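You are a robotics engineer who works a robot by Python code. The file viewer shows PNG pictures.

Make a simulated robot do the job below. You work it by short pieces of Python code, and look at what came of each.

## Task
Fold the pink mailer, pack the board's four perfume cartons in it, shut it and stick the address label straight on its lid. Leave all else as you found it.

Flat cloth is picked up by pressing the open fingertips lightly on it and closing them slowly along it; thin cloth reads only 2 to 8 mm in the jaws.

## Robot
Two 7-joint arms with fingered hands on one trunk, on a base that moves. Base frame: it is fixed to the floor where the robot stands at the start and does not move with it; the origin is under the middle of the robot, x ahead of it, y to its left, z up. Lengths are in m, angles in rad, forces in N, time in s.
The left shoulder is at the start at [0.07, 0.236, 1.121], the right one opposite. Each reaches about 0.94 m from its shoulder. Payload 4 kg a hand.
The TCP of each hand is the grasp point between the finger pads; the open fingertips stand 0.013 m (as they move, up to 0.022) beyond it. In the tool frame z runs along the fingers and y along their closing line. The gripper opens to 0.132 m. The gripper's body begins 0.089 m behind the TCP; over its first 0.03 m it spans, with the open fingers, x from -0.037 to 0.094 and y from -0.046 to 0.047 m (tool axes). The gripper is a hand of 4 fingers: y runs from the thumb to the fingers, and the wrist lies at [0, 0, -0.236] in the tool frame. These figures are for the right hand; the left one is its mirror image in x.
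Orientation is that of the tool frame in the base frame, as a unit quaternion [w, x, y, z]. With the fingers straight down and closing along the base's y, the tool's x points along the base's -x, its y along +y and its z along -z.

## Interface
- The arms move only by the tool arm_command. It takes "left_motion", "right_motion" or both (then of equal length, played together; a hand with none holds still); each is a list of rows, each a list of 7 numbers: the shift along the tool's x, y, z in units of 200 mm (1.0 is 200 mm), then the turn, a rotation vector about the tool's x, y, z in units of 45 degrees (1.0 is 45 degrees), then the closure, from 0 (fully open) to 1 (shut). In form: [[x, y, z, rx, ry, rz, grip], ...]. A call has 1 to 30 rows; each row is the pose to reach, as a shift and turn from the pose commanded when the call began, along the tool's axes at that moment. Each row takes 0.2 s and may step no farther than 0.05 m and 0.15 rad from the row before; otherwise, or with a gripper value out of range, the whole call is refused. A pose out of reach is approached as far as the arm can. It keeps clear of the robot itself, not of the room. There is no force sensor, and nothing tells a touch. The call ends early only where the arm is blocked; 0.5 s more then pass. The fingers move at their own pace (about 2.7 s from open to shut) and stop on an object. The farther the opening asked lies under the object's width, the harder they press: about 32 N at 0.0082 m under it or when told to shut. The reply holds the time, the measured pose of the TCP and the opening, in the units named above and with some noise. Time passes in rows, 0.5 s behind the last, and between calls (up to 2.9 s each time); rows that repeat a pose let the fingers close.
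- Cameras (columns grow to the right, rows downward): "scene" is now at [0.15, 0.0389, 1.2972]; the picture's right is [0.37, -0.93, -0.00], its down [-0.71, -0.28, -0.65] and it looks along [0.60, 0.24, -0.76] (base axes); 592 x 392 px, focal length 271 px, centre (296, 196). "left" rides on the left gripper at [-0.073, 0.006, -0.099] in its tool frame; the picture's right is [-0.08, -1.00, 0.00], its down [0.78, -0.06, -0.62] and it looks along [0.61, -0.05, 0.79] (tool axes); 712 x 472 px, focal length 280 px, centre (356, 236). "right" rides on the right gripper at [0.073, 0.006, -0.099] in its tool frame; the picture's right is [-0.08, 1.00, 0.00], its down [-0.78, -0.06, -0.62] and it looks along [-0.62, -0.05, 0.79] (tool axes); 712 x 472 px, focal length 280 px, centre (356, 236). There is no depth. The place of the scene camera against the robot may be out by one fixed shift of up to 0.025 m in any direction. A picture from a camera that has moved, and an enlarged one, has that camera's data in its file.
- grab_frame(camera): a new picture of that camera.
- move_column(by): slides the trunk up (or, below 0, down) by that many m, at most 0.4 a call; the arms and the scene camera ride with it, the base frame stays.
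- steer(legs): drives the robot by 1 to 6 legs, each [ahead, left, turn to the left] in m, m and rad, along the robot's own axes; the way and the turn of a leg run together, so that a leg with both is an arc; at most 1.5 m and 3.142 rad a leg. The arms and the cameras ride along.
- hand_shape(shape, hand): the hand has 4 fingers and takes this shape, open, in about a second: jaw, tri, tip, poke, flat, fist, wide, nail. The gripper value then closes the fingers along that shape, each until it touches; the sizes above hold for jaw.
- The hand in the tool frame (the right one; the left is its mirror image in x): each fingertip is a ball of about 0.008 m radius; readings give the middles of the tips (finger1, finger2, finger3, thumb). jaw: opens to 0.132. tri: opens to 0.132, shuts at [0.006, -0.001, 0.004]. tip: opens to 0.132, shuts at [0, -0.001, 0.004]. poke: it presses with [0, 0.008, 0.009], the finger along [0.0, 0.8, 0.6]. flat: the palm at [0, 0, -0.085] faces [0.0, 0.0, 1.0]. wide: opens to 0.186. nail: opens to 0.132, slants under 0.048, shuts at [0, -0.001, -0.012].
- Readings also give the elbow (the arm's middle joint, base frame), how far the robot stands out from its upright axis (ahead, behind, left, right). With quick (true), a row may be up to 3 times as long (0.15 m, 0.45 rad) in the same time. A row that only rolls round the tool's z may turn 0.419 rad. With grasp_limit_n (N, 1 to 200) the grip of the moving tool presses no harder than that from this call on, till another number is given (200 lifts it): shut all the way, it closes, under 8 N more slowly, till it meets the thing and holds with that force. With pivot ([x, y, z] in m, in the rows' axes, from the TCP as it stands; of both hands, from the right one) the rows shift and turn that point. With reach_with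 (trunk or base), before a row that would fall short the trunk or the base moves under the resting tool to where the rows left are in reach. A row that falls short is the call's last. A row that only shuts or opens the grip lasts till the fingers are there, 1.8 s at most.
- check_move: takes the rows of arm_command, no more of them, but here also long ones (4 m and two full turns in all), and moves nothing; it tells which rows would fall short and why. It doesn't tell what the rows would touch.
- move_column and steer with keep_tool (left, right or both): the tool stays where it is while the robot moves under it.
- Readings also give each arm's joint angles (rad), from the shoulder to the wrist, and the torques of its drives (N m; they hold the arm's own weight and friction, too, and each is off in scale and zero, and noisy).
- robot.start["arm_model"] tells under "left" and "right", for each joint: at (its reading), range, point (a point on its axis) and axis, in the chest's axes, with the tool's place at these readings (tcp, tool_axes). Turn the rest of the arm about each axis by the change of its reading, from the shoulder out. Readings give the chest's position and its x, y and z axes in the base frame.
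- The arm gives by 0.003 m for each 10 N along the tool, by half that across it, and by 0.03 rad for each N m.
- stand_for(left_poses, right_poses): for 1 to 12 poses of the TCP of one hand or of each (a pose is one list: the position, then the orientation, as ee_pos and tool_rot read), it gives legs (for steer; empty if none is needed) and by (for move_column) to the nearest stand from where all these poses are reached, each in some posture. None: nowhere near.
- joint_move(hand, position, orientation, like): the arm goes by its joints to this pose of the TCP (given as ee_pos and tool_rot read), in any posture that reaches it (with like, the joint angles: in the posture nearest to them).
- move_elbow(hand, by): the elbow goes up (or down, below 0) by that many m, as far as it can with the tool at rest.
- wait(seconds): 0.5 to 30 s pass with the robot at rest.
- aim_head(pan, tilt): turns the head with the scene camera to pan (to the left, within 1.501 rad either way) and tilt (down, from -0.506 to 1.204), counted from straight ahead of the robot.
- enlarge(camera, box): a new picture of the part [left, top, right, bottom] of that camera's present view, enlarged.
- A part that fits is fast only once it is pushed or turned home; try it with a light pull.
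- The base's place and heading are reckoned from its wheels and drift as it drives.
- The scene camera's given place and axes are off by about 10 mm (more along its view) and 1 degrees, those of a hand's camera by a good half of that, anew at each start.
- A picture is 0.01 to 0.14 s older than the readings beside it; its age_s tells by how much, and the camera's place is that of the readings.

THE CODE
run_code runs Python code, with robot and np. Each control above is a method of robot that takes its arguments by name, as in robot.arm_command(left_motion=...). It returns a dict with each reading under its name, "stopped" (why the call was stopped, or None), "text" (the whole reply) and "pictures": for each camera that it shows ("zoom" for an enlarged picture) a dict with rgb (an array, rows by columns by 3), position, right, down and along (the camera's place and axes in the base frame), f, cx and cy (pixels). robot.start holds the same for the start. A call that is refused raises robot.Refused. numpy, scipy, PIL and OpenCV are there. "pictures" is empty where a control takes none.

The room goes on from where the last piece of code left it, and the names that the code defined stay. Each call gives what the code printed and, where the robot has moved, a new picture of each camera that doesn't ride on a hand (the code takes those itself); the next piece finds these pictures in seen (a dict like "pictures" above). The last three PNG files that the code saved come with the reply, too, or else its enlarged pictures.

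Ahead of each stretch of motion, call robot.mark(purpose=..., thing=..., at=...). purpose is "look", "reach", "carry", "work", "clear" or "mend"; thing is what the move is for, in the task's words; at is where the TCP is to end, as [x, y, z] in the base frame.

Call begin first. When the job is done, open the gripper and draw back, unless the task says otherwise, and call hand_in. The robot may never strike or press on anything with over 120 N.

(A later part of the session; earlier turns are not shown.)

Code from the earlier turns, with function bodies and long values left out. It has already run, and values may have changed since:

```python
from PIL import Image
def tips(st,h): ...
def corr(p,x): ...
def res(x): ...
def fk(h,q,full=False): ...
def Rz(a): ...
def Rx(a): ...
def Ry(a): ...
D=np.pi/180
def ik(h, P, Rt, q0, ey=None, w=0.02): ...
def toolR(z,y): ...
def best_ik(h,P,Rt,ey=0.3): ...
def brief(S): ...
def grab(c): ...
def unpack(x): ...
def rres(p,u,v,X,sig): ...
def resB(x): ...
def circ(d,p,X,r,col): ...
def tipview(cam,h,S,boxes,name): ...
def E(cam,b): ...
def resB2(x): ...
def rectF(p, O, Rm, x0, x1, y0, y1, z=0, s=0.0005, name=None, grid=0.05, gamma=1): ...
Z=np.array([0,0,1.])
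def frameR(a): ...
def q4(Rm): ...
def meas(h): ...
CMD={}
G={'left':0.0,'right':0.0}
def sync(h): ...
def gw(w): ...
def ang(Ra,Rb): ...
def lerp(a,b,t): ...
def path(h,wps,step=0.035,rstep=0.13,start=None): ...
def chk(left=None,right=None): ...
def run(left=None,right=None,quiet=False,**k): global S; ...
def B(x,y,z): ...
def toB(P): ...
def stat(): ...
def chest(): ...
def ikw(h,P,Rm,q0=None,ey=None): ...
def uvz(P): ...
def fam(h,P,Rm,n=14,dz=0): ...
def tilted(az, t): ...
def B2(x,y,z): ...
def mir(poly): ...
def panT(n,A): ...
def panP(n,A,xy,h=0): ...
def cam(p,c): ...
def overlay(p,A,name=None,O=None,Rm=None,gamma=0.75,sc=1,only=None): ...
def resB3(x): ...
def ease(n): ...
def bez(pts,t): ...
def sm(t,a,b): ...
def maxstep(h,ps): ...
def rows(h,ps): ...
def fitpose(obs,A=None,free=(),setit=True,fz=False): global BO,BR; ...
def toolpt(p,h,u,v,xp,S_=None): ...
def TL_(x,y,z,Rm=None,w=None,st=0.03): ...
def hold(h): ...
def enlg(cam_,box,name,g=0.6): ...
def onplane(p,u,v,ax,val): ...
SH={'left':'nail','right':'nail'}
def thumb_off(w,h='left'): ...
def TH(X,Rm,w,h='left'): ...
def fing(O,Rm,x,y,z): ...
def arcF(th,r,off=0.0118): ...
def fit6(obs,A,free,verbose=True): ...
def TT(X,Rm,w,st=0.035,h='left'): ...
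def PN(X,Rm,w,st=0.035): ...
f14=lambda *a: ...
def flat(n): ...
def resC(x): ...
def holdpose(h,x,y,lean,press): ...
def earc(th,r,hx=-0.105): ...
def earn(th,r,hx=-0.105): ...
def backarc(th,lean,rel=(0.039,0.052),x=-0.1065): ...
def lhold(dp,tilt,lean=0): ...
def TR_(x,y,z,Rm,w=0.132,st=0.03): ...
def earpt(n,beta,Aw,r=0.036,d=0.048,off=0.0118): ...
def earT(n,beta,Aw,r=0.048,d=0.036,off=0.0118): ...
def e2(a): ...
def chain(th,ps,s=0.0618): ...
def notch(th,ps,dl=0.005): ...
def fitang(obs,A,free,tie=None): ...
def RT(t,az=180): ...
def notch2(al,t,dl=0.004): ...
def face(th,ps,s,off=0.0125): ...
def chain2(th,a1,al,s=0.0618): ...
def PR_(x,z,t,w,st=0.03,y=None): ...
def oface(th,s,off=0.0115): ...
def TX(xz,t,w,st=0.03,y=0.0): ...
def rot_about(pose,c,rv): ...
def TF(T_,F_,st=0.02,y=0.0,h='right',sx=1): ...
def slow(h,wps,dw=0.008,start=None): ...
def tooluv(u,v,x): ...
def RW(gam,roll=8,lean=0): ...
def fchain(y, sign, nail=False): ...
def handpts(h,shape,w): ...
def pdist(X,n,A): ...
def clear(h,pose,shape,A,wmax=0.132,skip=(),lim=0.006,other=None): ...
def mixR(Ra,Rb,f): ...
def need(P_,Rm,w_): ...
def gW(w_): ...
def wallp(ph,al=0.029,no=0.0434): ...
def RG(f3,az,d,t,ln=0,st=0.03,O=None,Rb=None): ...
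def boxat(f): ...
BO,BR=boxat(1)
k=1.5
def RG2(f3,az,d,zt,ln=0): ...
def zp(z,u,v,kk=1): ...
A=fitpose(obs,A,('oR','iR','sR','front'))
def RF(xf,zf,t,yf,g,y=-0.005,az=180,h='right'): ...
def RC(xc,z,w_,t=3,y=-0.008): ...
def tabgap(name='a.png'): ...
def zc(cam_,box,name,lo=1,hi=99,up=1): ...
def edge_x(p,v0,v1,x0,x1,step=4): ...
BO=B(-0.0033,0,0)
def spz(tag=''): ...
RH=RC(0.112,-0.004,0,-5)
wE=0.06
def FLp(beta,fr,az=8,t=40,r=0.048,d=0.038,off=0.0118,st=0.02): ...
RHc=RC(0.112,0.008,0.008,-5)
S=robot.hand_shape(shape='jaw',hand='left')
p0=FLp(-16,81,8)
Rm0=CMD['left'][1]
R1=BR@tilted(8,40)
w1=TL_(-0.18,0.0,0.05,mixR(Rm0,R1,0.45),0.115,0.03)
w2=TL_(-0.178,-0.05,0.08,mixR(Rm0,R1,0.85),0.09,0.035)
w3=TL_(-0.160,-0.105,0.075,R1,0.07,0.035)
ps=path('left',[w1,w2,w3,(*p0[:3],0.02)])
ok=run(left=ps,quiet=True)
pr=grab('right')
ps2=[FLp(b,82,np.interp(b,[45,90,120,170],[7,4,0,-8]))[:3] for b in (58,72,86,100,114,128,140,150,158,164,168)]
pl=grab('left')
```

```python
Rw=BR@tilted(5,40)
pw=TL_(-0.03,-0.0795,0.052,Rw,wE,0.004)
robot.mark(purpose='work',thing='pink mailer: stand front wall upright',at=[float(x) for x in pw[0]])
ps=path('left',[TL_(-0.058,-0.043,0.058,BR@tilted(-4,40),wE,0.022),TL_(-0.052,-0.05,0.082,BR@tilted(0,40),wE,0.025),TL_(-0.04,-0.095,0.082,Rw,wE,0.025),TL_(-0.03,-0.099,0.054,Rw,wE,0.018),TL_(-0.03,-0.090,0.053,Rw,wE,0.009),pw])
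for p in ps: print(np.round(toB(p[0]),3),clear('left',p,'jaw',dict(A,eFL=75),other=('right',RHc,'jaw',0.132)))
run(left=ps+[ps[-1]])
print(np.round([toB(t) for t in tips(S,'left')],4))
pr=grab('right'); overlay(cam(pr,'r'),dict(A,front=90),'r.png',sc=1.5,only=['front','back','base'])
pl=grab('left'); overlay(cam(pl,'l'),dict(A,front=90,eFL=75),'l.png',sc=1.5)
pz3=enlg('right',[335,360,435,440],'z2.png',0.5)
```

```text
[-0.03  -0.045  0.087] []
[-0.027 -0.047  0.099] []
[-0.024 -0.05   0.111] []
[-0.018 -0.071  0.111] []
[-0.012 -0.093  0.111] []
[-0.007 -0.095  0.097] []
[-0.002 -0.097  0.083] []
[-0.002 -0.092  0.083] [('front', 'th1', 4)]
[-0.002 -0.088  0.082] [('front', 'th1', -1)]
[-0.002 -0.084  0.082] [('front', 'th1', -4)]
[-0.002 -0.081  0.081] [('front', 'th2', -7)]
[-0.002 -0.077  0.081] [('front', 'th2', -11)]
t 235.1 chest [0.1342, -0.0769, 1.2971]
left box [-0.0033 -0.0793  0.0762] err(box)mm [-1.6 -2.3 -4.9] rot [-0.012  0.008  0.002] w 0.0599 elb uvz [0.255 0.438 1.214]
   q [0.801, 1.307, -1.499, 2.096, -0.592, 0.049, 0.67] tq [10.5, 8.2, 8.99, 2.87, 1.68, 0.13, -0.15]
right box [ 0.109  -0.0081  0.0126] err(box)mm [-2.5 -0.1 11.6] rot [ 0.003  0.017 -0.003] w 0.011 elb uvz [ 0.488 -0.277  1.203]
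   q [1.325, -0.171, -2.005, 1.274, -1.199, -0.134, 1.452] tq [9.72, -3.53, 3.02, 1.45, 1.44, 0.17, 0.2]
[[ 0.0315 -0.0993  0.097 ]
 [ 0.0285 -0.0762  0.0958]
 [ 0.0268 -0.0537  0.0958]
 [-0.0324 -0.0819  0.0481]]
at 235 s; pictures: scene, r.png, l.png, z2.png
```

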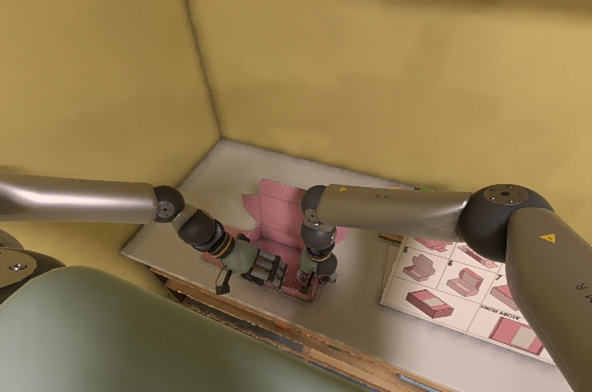

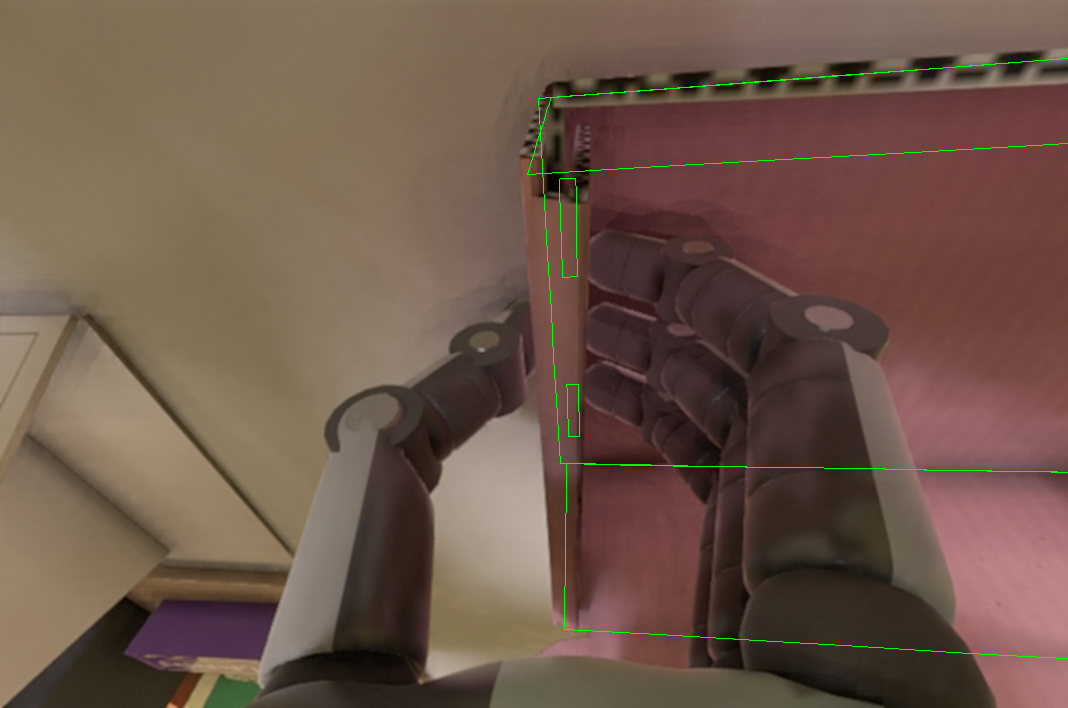

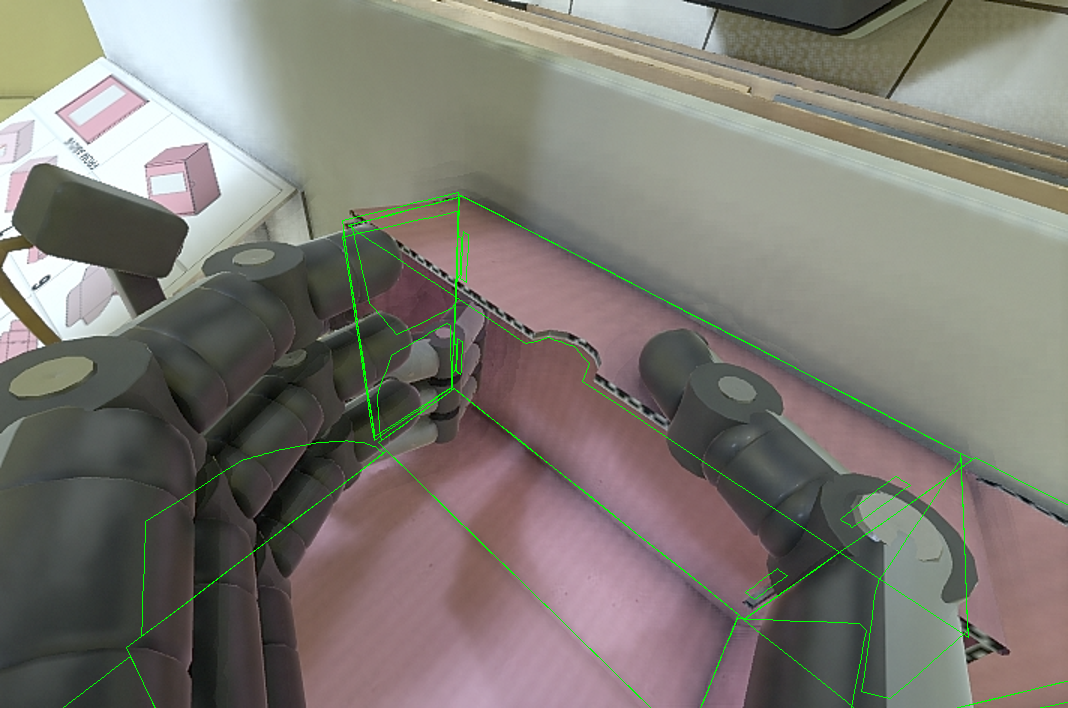

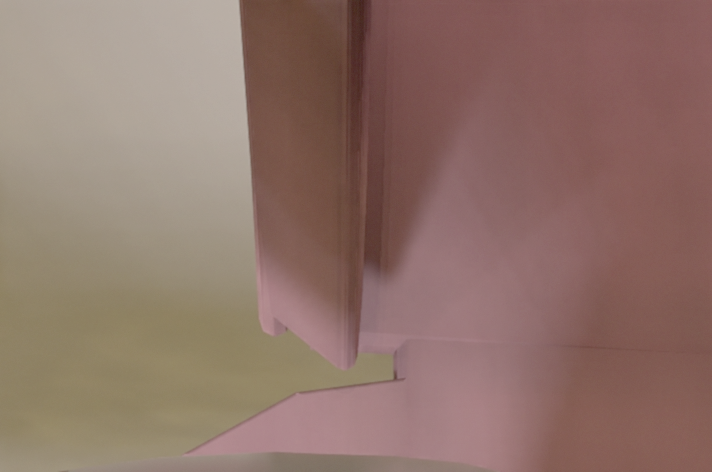

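```python
psn=enlg('scene',[190,170,340,310],'s.png',0.7)
overlay(cam(psn,'s'),dict(A,front=82,eFL=80),'o.png',sc=1.5)
```

```text
at 235 s; pictures: s.png, o.png
```

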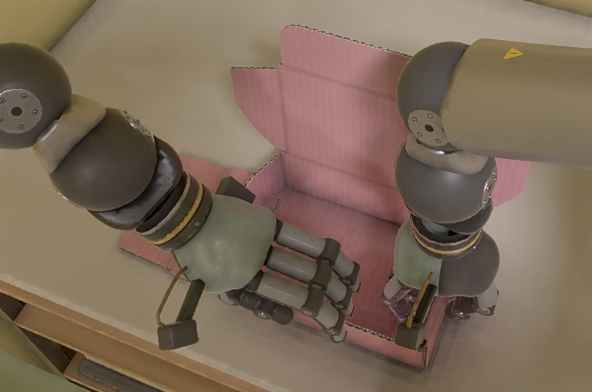

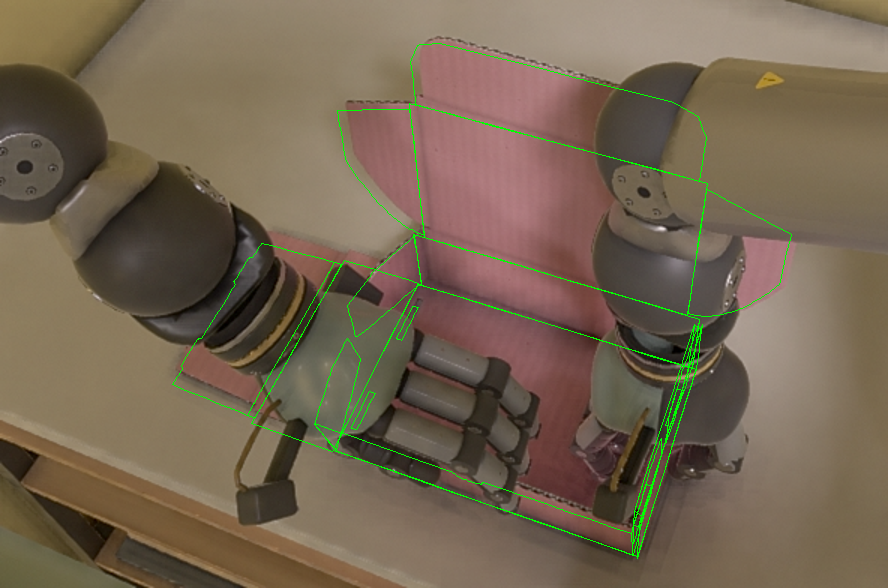

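```python
def LC(xc,y,z,w_,t=0,az=0,ln=0,st=0.03):
    Rm=BR@Rx(ln*D)@tilted(az,t); return (B(xc,y,z)-Rm@np.array([0,0,0.005]),Rm,gw(w_),st)
pe=LC(-0.111,-0.027,0.027,0.062,3,0,4,0.02)
robot.mark(purpose='reach',thing='pink mailer: front-left ear (lever for the front wall)',at=[float(x) for x in pe[0]])
ps=path('left',[TL_(-0.035,-0.09,0.062,Rw,wE,0.015),TL_(-0.06,-0.088,0.086,BR@tilted(4,32),wE,0.03),LC(-0.111,-0.03,0.088,0.066,8,0,4,0.035)])
ps_b=path('left',[pe],start=ps[-1])
for Ab in (dict(A,eFL=62),dict(A,eFL=90)):
    print([clear('left',p,'jaw',Ab,other=('right',RHc,'jaw',0.132)) for p in ps+ps_b])
run(left=ps)
pl=grab('left'); overlay(cam(pl,'l'),dict(A,front=82,eFL=75),'l.png',sc=1.5)
```

```text
[[('front', 'th2', -6)], [('front', 'th2', -1)], [('front', 'th2', 4)], [], [], [], [], [], [], [], [], []]
[[('front', 'th2', -6)], [('front', 'th2', -1)], [('front', 'th2', 4)], [], [], [], [], [], [], [], [], []]
t 237.3 chest [0.1345, -0.0762, 1.2986]
left box [-0.11   -0.029   0.0903] err(box)mm [ 1.6  1.3 -2.6] rot [-0.003  0.    -0.003] w 0.0643 elb uvz [0.297 0.424 1.229]
   q [1.045, 1.22, -1.459, 2.089, -1.159, -0.297, 0.792] tq [10.93, 5.74, 8.02, 2.4, 0.22, 0.15, -0.01]
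right box [ 0.1089 -0.008   0.0126] err(box)mm [-2.6 -0.  11.6] rot [ 0.003  0.017 -0.003] w 0.011 elb uvz [ 0.485 -0.276  1.204]
   q [1.321, -0.173, -2.007, 1.271, -1.196, -0.136, 1.45] tq [9.98, -3.12, 2.68, 1.05, 1.49, 0.0, 0.17]
at 237 s; pictures: scene, l.png
```

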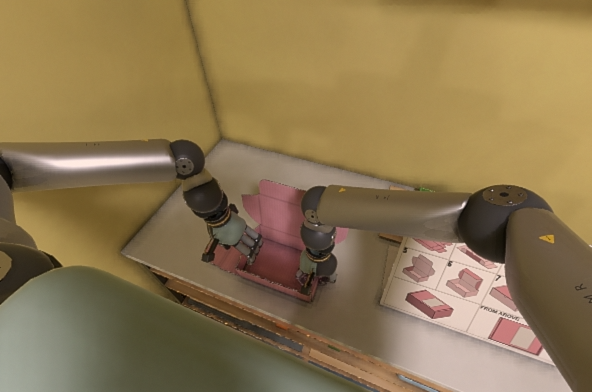

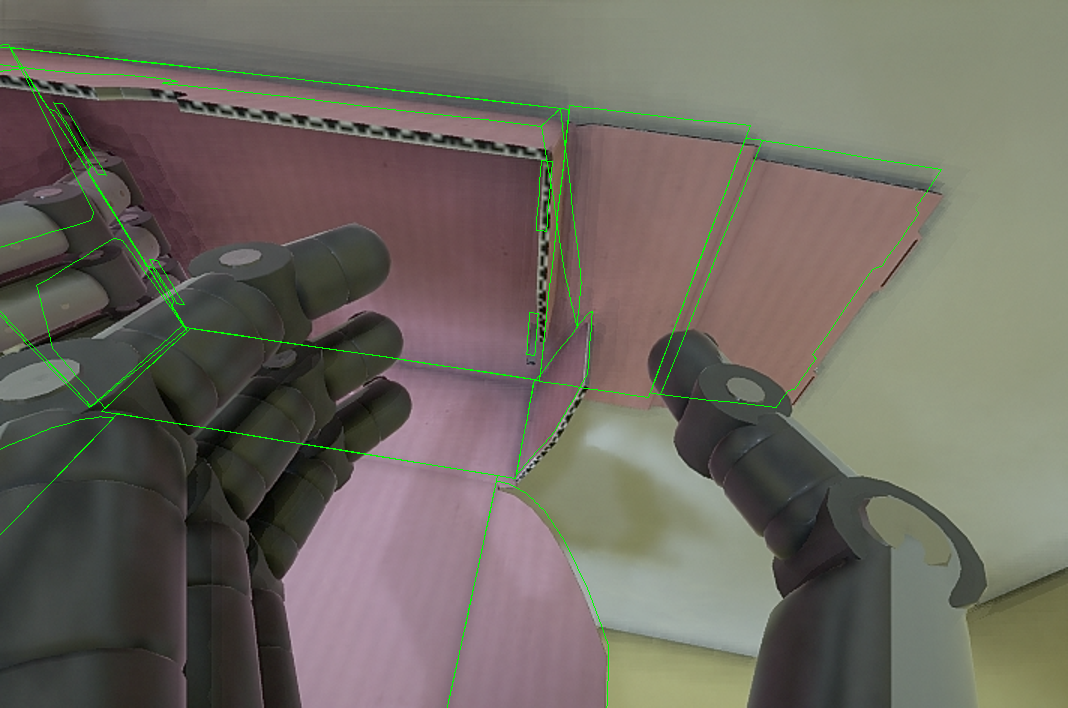

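```python
plc=cam(pl,'l'); pr=grab('right'); prc=cam(pr,'r')
zl=enlg('left',[520,110,660,290],'z0.png',0.8)
obs=[('iFL',plc,940/k,195/k),('iBL',plc,797/k,408/k),('cFL',plc,573/k,125/k),('wFL',plc,548/k,155/k),('nL',plc,180/k,103/k),('hL',plc,502/k,487/k),('wFR',prc,548/k,93/k),('hR',prc,590/k,629/k),(('eFL',(-0.1443,-0.1254)),plc,543/k,290/k)]
A2=fitpose(obs[:-1],dict(A,front=82,eFL=84),free=('front','back'),setit=False)
Image.fromarray(np.clip((pr['rgb']/255.)**0.6*255,0,255).astype(np.uint8)).resize((1068,708),Image.BICUBIC).save('r.png')
```

```text
pose uvz [0.529 0.067 0.753] yaw rel table 1.4 shift(box) [-3.5  3.   0. ] {'front': 82.5, 'back': 82.6} res mm [3.9 9.1 2.5 2.9 0.9 2.5 2.6 3. ]
at 237 s; pictures: z0.png, r.png
```

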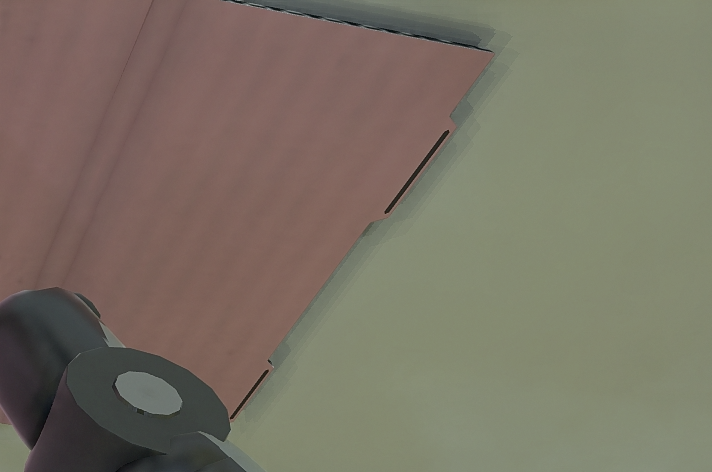

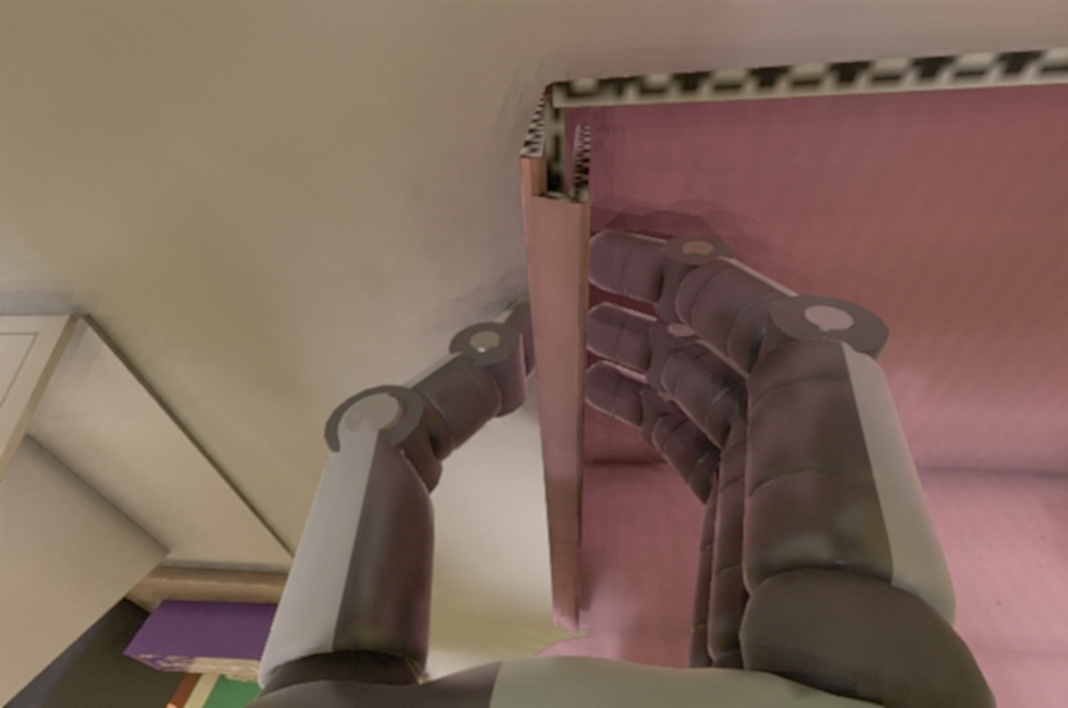

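```python
BOo,BRo=BO.copy(),BR.copy()
obs2=[o for o in obs[:-1] if o[0]!='iBL']+[(('base',(0.095,0.0672)),prc,600/k,464/k)]
A=fitpose(obs2,dict(A,front=82,eFL=84),free=('front','back'))
pe=LC(-0.1065,-0.027,0.028,0.022,0,0,4,0.02)
ps=slow('left',[LC(-0.108,-0.027,0.05,0.046,2,0,4,0.02),pe],dw=0.012)
print([clear('left',p,'jaw',A) for p in ps])
pc=LC(-0.1065,-0.027,0.028,0.0,0,0,4)[:3]
run(left=ps+[pc]*2,grasp_limit_n=30,quiet=True)
run(left=[pc]*8)
print(np.round([toB(t) for t in tips(S,'left')],4))
pl=grab('left'); overlay(cam(pl,'l'),dict(A,eFL=90),'l.png',sc=1.5)
```

```text
pose uvz [0.529 0.067 0.753] yaw rel table 0.7 shift(box) [-2.5  3.5  0. ] {'front': 82.0, 'back': 83.4} res mm [1.5 0.8 2.1 1.  0.9 1.4 1.7 3.1]
[[], [], [], [('eFL', 'th2', 5)]]
t 242.5 chest [0.135, -0.0769, 1.299]
left box [-0.1054 -0.0269  0.0277] err(box)mm [ 1.1  0.4 -5.3] rot [-0.004  0.     0.005] w 0.0 elb uvz [0.334 0.398 1.193]
   q [1.011, 1.049, -1.56, 1.946, -1.159, -0.476, 0.815] tq [12.68, 7.14, 7.36, 2.28, -0.65, -0.2, -0.15]
right box [ 0.1116 -0.0096  0.0126] err(box)mm [-2.7 -0.  11.6] rot [ 0.003  0.017 -0.003] w 0.011 elb uvz [ 0.485 -0.276  1.204]
   q [1.321, -0.173, -2.007, 1.272, -1.196, -0.136, 1.45] tq [10.05, -2.69, 2.6, 0.87, 1.52, -0.16, 0.14]
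[[-0.0986 -0.0496  0.0199]
 [-0.0984 -0.0274  0.0226]
 [-0.1006 -0.0035  0.0245]
 [-0.1139 -0.0263  0.025 ]]
at 243 s; pictures: scene, l.png
```

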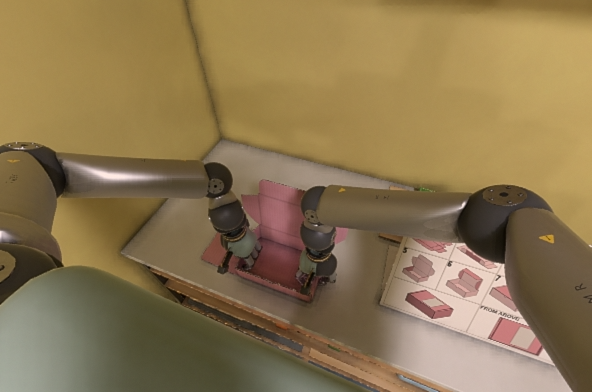

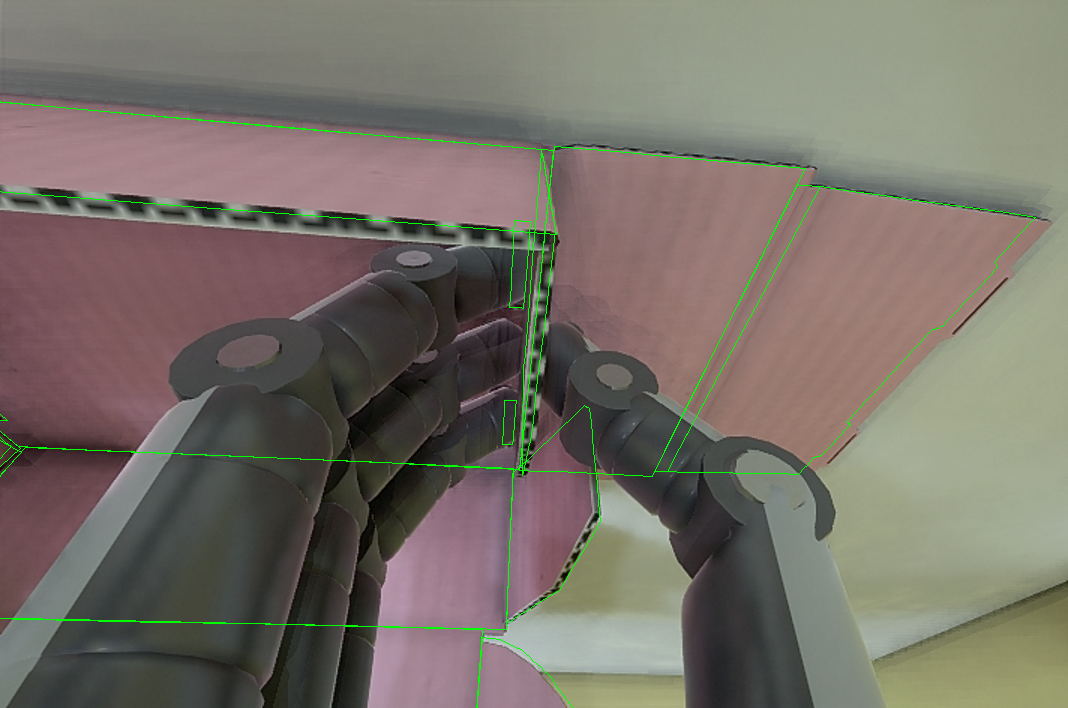

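```python
cF=B(0,-0.0687,-0.0015); p0=(*CMD['left'],1.0)
def lev(a,dz=0): 
    p=rot_about(p0,cF,-a*D*BR[:,0]); return (p[0]-Z*dz,p[1],p[2])
robot.mark(purpose='work',thing='pink mailer: stand front wall upright by its ear',at=[float(x) for x in lev(10,0.004)[0]])
ps=[lev(10*f,0.004*f) for f in ease(6)]
run(left=ps+[ps[-1]])
print(np.round([toB(t) for t in tips(S,'left')],4))
pr=grab('right'); overlay(cam(pr,'r'),dict(A,front=90),'r.png',sc=1.5,only=['front','back','base'])
pl=grab('left'); overlay(cam(pl,'l'),dict(A,eFL=90,front=90),'l.png',sc=1.5)
pz3=enlg('right',[335,360,435,440],'z2.png',0.5)
```

```text
t 244.0 chest [0.1346, -0.0791, 1.2994]
left box [-0.1044 -0.0218  0.0202] err(box)mm [ 2.1  0.2 -1.1] rot [-0.006  0.001  0.008] w 0.0 elb uvz [0.366 0.371 1.184]
   q [1.049, 0.937, -1.548, 1.747, -1.297, -0.288, 0.791] tq [13.49, 6.51, 6.38, -0.09, -0.2, -1.0, -0.14]
right box [ 0.1118 -0.0097  0.0126] err(box)mm [-2.5 -0.1 11.6] rot [ 0.003  0.017 -0.005] w 0.0111 elb uvz [ 0.485 -0.276  1.204]
   q [1.321, -0.173, -2.009, 1.269, -1.196, -0.136, 1.449] tq [9.57, -2.55, 1.95, 1.14, 1.11, 0.11, 0.15]
[[-0.0975 -0.0455  0.0165]
 [-0.0974 -0.0232  0.0153]
 [-0.1008  0.0003  0.014 ]
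 [-0.112  -0.0218  0.017 ]]
at 244 s; pictures: scene, r.png, l.png, z2.png
```

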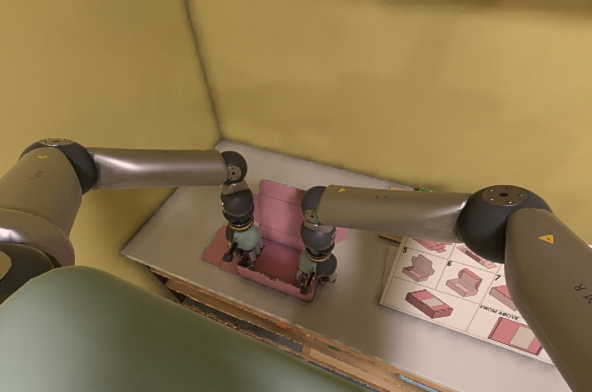

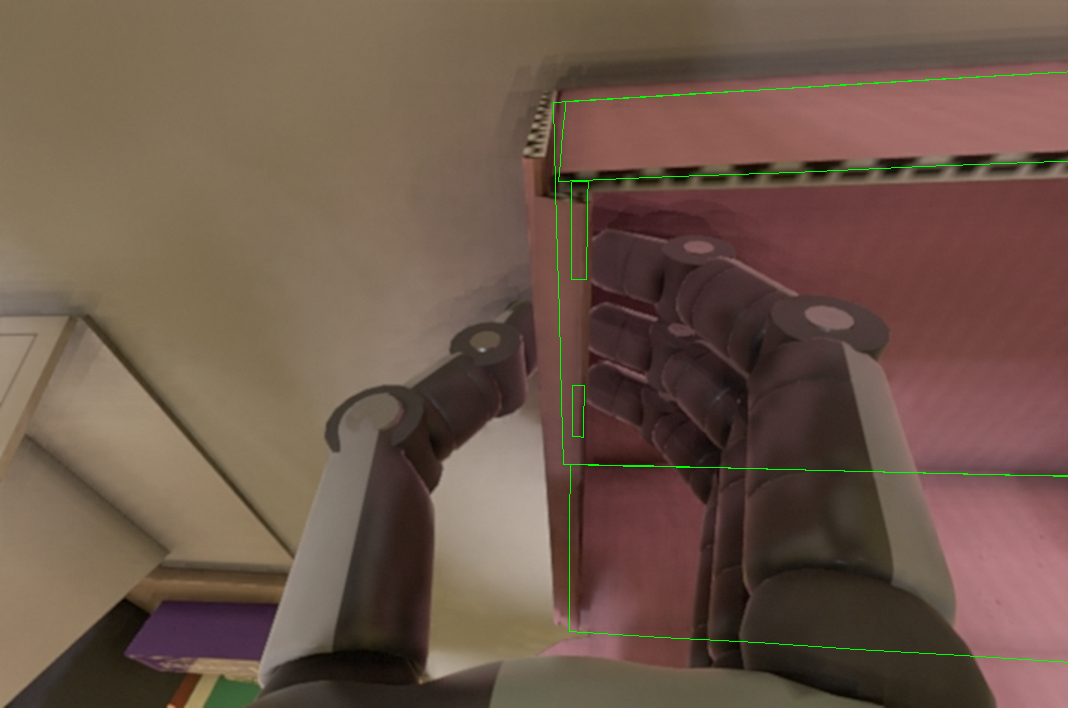

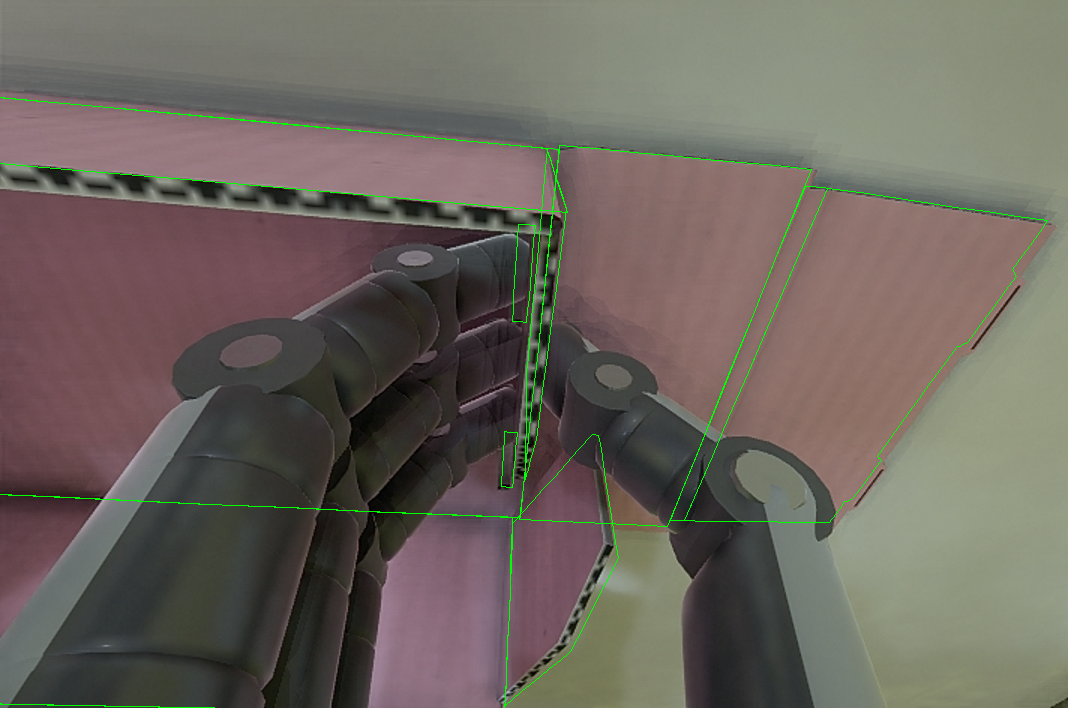

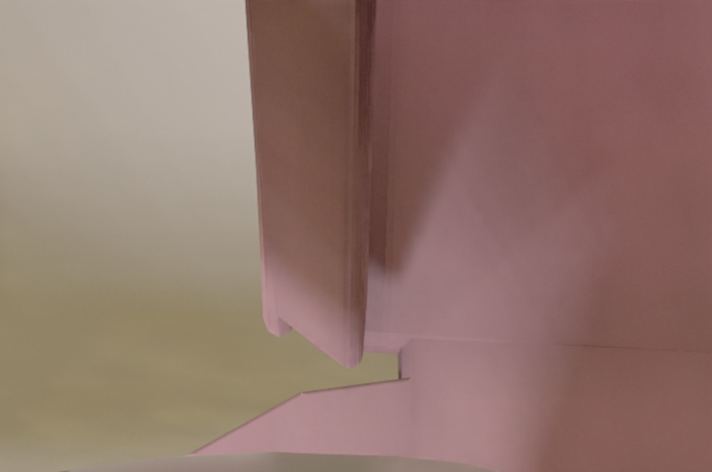

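```python
A.update(front=90,eFL=85,eBL=70)
pb_=LC(-0.1065,0.027,0.031,0.02,0,0,12,0.02)
robot.mark(purpose='reach',thing='pink mailer: back-left ear (lever for the back wall)',at=[float(x) for x in pb_[0]])
P0,R0=CMD['left']
ps=slow('left',[(P0+Z*0.005,R0,gw(0.03),0.02),LC(-0.110,-0.01,0.028,0.062,0,0,3,0.02),LC(-0.113,0.027,0.031,0.06,0,0,12,0.02),pb_],dw=0.011)
print([clear('left',p,'jaw',A) for p in ps])
run(left=ps[:1],quiet=True) if False else None
n1=6
run(left=ps[:n1],grasp_limit_n=30)
print(np.round([toB(t) for t in tips(S,'left')],4))
pr=grab('right'); overlay(cam(pr,'r'),dict(A,front=90),'r.png',sc=1.5,only=['front','back','base'])
pl=grab('left'); overlay(cam(pl,'l'),A,'l.png',sc=1.5)
```

```text
[[('eFL', 'th2', 0)], [('eFL', 'th2', 5)], [], [], [], [], [], [], [], [('eBL', 'th2', 5)], [('eBL', 'th2', -2)], [('eBL', 'th2', -8)]]
t 245.7 chest [0.1345, -0.0774, 1.2975]
left box [-0.1103 -0.0096  0.0293] err(box)mm [-0.3  0.6 -3.7] rot [-0.009  0.001 -0.001] w 0.0295 elb uvz [0.351 0.391 1.196]
   q [1.063, 1.021, -1.583, 1.88, -1.175, -0.417, 0.794] tq [13.08, 5.43, 7.89, 2.3, 0.13, 0.25, -0.09]
right box [ 0.1117 -0.0097  0.0126] err(box)mm [-2.6 -0.1 11.6] rot [ 0.003  0.017 -0.003] w 0.011 elb uvz [ 0.486 -0.272  1.207]
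   q [1.325, -0.171, -2.005, 1.276, -1.197, -0.136, 1.452] tq [10.17, -2.3, 3.18, 1.97, 1.47, -0.06, 0.27]
[[-0.0872 -0.0327  0.0236]
 [-0.0885 -0.0091  0.0245]
 [-0.0885  0.0139  0.0251]
 [-0.1354 -0.0095  0.0259]]
at 246 s; pictures: scene, r.png, l.png
```

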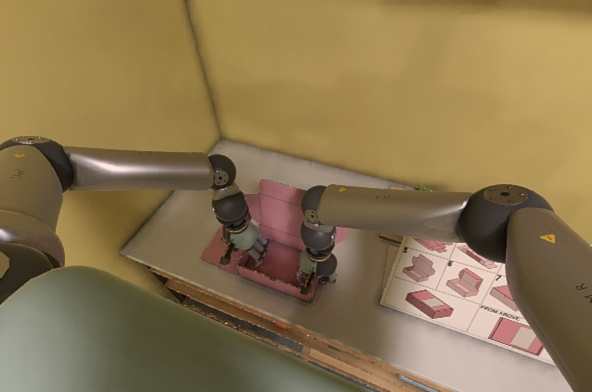

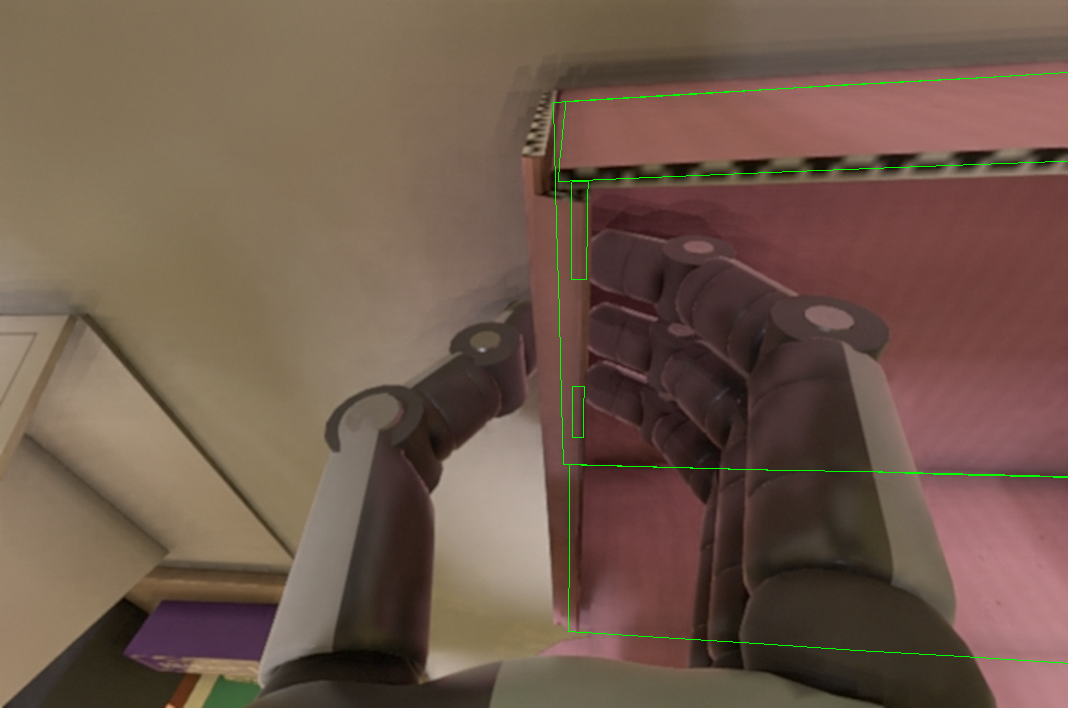

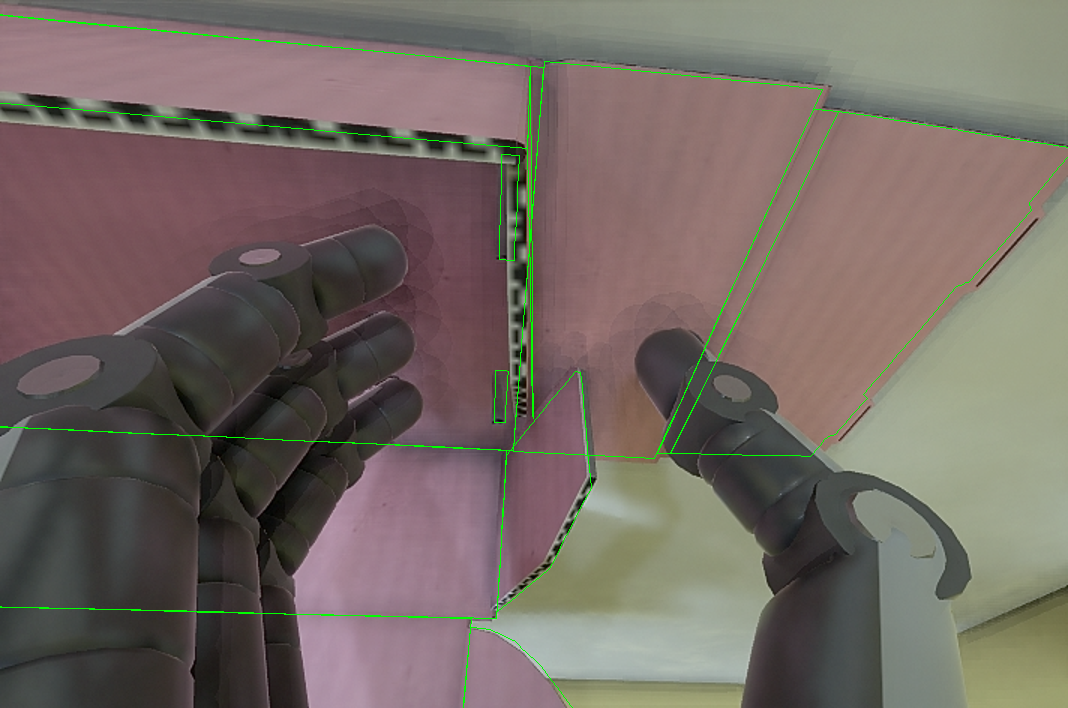

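```python
A.update(eFL=88)
pc=LC(-0.1065,0.027,0.031,0.0,0,0,12)[:3]
run(left=ps[n1:]+[pc]*2,grasp_limit_n=30,quiet=True)
run(left=[pc]*7,quiet=True)
print(np.round([toB(t) for t in tips(S,'left')],4))
cB=B(0,0.0687,-0.0015); p0=(*CMD['left'],1.0)
def lev(a,dz=0): 
    p=rot_about(p0,cB,a*D*BR[:,0]); return (p[0]-Z*dz,p[1],p[2])
print(clear('left',lev(8,0.003),'jaw',dict(A,back=90,eBL=90)))
robot.mark(purpose='work',thing='pink mailer: stand back wall upright by its ear',at=[float(x) for x in lev(8,0.003)[0]])
ps=[lev(8*f,0.003*f) for f in ease(6)]
run(left=ps+[ps[-1]])
print(np.round([toB(t) for t in tips(S,'left')],4))
pr=grab('right'); overlay(cam(pr,'r'),dict(A,back=90),'r.png',sc=1.5,only=['front','back','base'])
pl=grab('left'); overlay(cam(pl,'l'),dict(A,eBL=90,back=90),'l.png',sc=1.5)
pz3=enlg('right',[335,360,435,440],'z2.png',0.5)
```

```text
[[-0.1028  0.0065  0.0224]
 [-0.1013  0.0294  0.027 ]
 [-0.0997  0.0513  0.0317]
 [-0.1149  0.0283  0.0298]]
[('eFL', 'f1_2', 2), ('eBL', 'f2_2', -2)]
t 252.6 chest [0.1348, -0.0774, 1.2991]
left box [-0.1072  0.0227  0.0272] err(box)mm [-0.7  1.5  0.6] rot [-0.007  0.007  0.   ] w 0.0 elb uvz [0.316 0.405 1.193]
   q [0.963, 1.108, -1.599, 1.983, -0.815, -0.691, 0.616] tq [7.23, 6.7, 4.16, 1.39, -0.12, 0.46, -0.05]
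right box [ 0.1115 -0.0097  0.0126] err(box)mm [-2.7 -0.1 11.6] rot [ 0.005  0.017 -0.005] w 0.0111 elb uvz [ 0.486 -0.272  1.207]
   q [1.323, -0.171, -2.007, 1.272, -1.196, -0.136, 1.449] tq [9.51, -2.62, 2.07, 1.12, 1.25, 0.01, 0.24]
[[-0.102   0.0019  0.0162]
 [-0.1014  0.025   0.0222]
 [-0.0997  0.046   0.0299]
 [-0.1151  0.0235  0.0249]]
at 253 s; pictures: scene, r.png, l.png, z2.png
```

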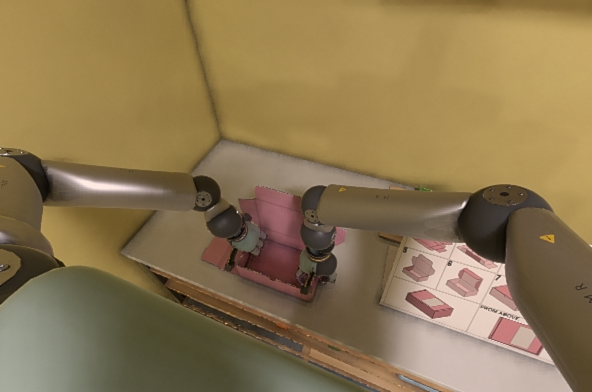

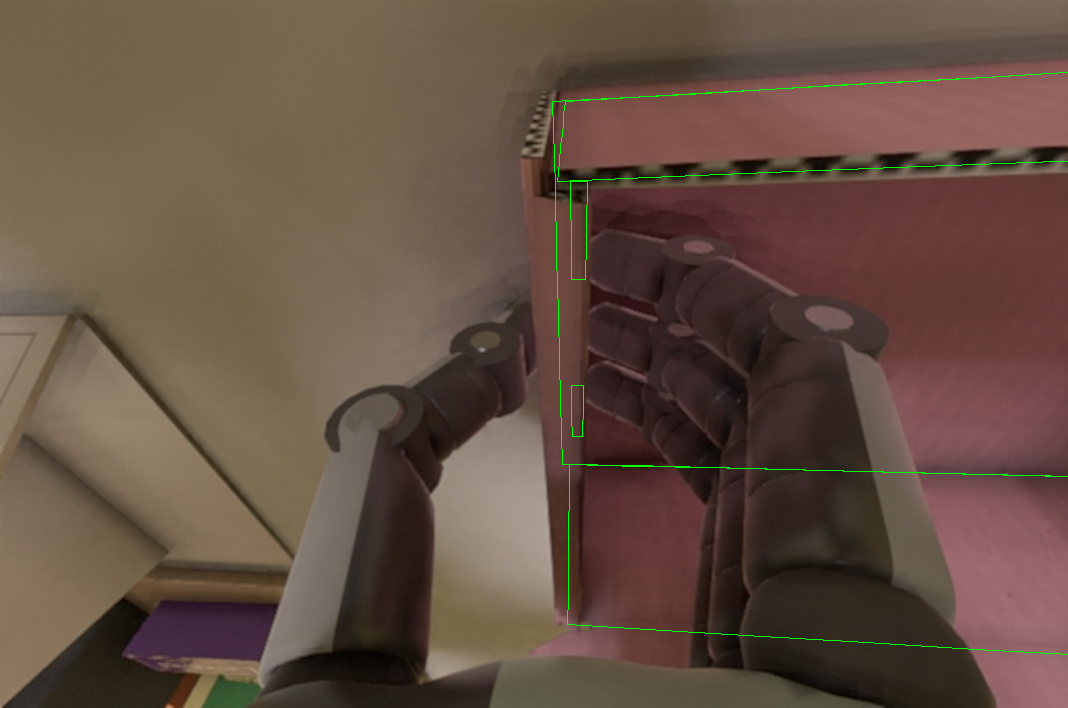

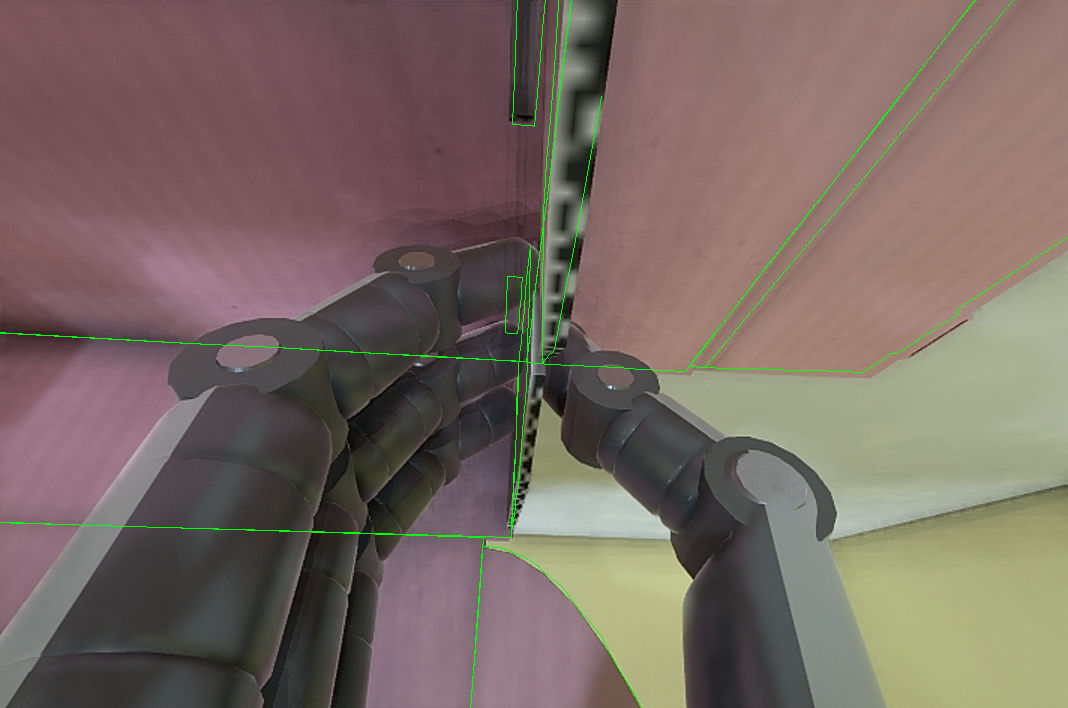

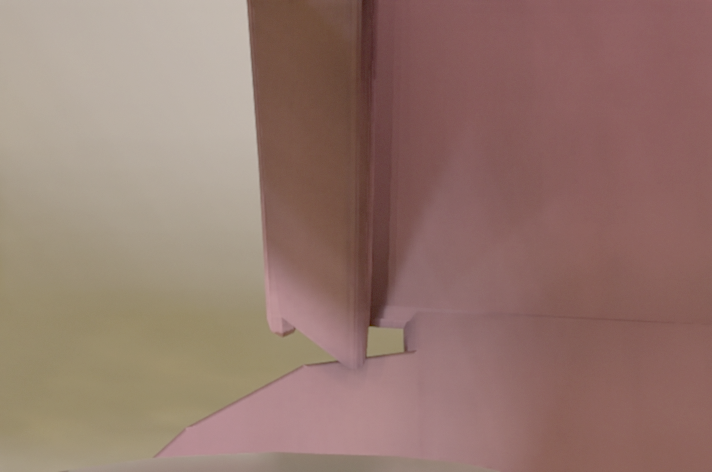

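```python
A.update(back=90,eBL=90,front=90)
def hp(h,pose,shape,w):
    P,Rr,N=handpts(h,shape,w); return toB(pose[0]+P@pose[1].T),Rr,N
def Rtilt(t,y=-0.0096):
    # right hand turned about its thumb tip
    Rm=BR@tilted(180,t); return (B(0.1175,y,0.008)-Rm@np.array([0,-0.0145,0.004]),Rm,1.0)
res=[]
for tr in (20,30,40):
  for yr in (-0.0096,0.012):
    XR,RR,NR=hp('right',Rtilt(tr,yr),'jaw',0.008)
    best=[]
    for dig,off in (('f1',(-0.023,0.008,0.005)),('f2',(0,0.008,0.005)),('f3',(0.023,0.008,0.005))):
      for az in range(-90,121,15):
        for lx in (0,10,20,30):       # lean to the front
          for ly in (0,10,20,30,40):  # lean to the left
            for yp in (-0.058,-0.048):
                Rm=BR@Rx(lx*D)@Ry(-ly*D)@tilted(az,0)
                pose=(B(0.103,yp,0.072)-Rm@np.array(off),Rm,1.0)
                XL,RL,NL=hp('left',pose,'jaw',0.0)
                d=(np.linalg.norm(XL[:,None]-XR[None],axis=2)-RL[:,None]-RR[None]).min()
                best.append((np.arccos(-(Rm@Z)@Z)/D,round(d*1000),dig,az,lx,ly,yp,pose))
    good=sorted([b for b in best if b[1]>=5],key=lambda b:b[0])
    print('tr',tr,'yr',yr,len(good))
    n=0
    for b in good:
        c=[x for x in clear('left',b[-1],'jaw',A,lim=0.002) if not (x[0] in('sR','iR','oR') and x[1].startswith(b[2]))]
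        if not c:
            print('  ',round(b[0]),b[1:7]); n+=1
            if n>=5: break
```

```text
tr 20 yr -0.0096 23
tr 20 yr 0.012 276
   10 (5, 'f3', -90, 10, 0, -0.058)
   20 (9, 'f3', -90, 20, 0, -0.058)
   30 (5, 'f2', -90, 30, 0, -0.058)
   30 (11, 'f3', -90, 30, 0, -0.058)
   31 (8, 'f2', -90, 30, 10, -0.058)
tr 30 yr -0.0096 94
   36 (5, 'f3', 30, 20, 30, -0.058)
   41 (5, 'f3', 30, 10, 40, -0.058)
   44 (7, 'f3', 30, 20, 40, -0.058)
   48 (7, 'f3', 45, 30, 40, -0.058)
tr 30 yr 0.012 647
   0 (5, 'f3', -75, 0, 0, -0.048)
   10 (5, 'f1', 45, 10, 0, -0.058)
   10 (8, 'f3', -90, 10, 0, -0.058)
   10 (8, 'f3', -75, 10, 0, -0.048)
   20 (7, 'f1', 60, 20, 0, -0.048)
tr 40 yr -0.0096 207
   0 (5, 'f3', 0, 0, 0, -0.058)
   10 (5, 'f3', -90, 10, 0, -0.058)
   14 (6, 'f3', 15, 10, 10, -0.058)
   20 (5, 'f3', -90, 20, 0, -0.058)
   22 (7, 'f3', 15, 10, 20, -0.058)
tr 40 yr 0.012 1064
   0 (5, 'f1', 45, 0, 0, -0.058)
   0 (5, 'f1', 75, 0, 0, -0.048)
   0 (5, 'f2', -45, 0, 0, -0.048)
   0 (9, 'f3', -90, 0, 0, -0.058)
   0 (5, 'f3', -90, 0, 0, -0.048)
at 253 s; pictures: none, as the robot has not moved
```

```python
pm=LC(-0.1065,0.0015,0.026,0.014,0,0,9,0.012)
robot.mark(purpose='work',thing='pink mailer: hold both left ears',at=[float(x) for x in pm[0]])
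P0,R0=CMD['left']
po=(P0+Z*0.005,R0,gw(0.016))
ps=[(P0+Z*0.003,R0,gw(0.012)),po,po]+path('left',[pm],start=po)
pc=LC(-0.1065,0.0015,0.026,0.0,0,0,9)[:3]
print([clear('left',p,'jaw',A) for p in ps[-1:]])
run(left=ps+[pc],grasp_limit_n=25,quiet=True)
pd=LC(-0.1065,0.0015,0.021,0.0,0,0,9)[:3]
run(left=[pc]*6+[lerp(pc,pd,0.5),pd])
print(np.round([toB(t) for t in tips(S,'left')],4))
pl=grab('left'); overlay(cam(pl,'l'),A,'l.png',sc=1.5,only=['front','back','base'])
pr=grab('right'); overlay(cam(pr,'r'),A,'r.png',sc=1.5,only=['front','back','base'])
```

```text
[[('eFL', 'th2', 5), ('eBL', 'f3_2', 5)]]
t 257.4 chest [0.134, -0.078, 1.2978]
left box [-0.1043  0.001   0.0246] err(box)mm [ 2.2  0.2 -1.3] rot [ 0.002  0.    -0.01 ] w 0.0 elb uvz [0.335 0.394 1.19 ]
   q [1.007, 1.051, -1.567, 1.922, -1.059, -0.531, 0.737] tq [10.99, 8.15, 6.34, -0.36, 0.04, -0.82, 0.19]
right box [ 0.1112 -0.0097  0.0126] err(box)mm [-3.1 -0.1 11.6] rot [ 0.005  0.015 -0.005] w 0.0111 elb uvz [ 0.485 -0.275  1.204]
   q [1.323, -0.173, -2.007, 1.271, -1.196, -0.136, 1.449] tq [8.65, -3.19, 2.16, 0.76, 0.89, 0.17, 0.2]
[[-0.1044 -0.0205  0.0168]
 [-0.0963  0.0014  0.0195]
 [-0.0967  0.0243  0.0231]
 [-0.1108  0.002   0.0232]]
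at 257 s; pictures: scene, l.png, r.png
```

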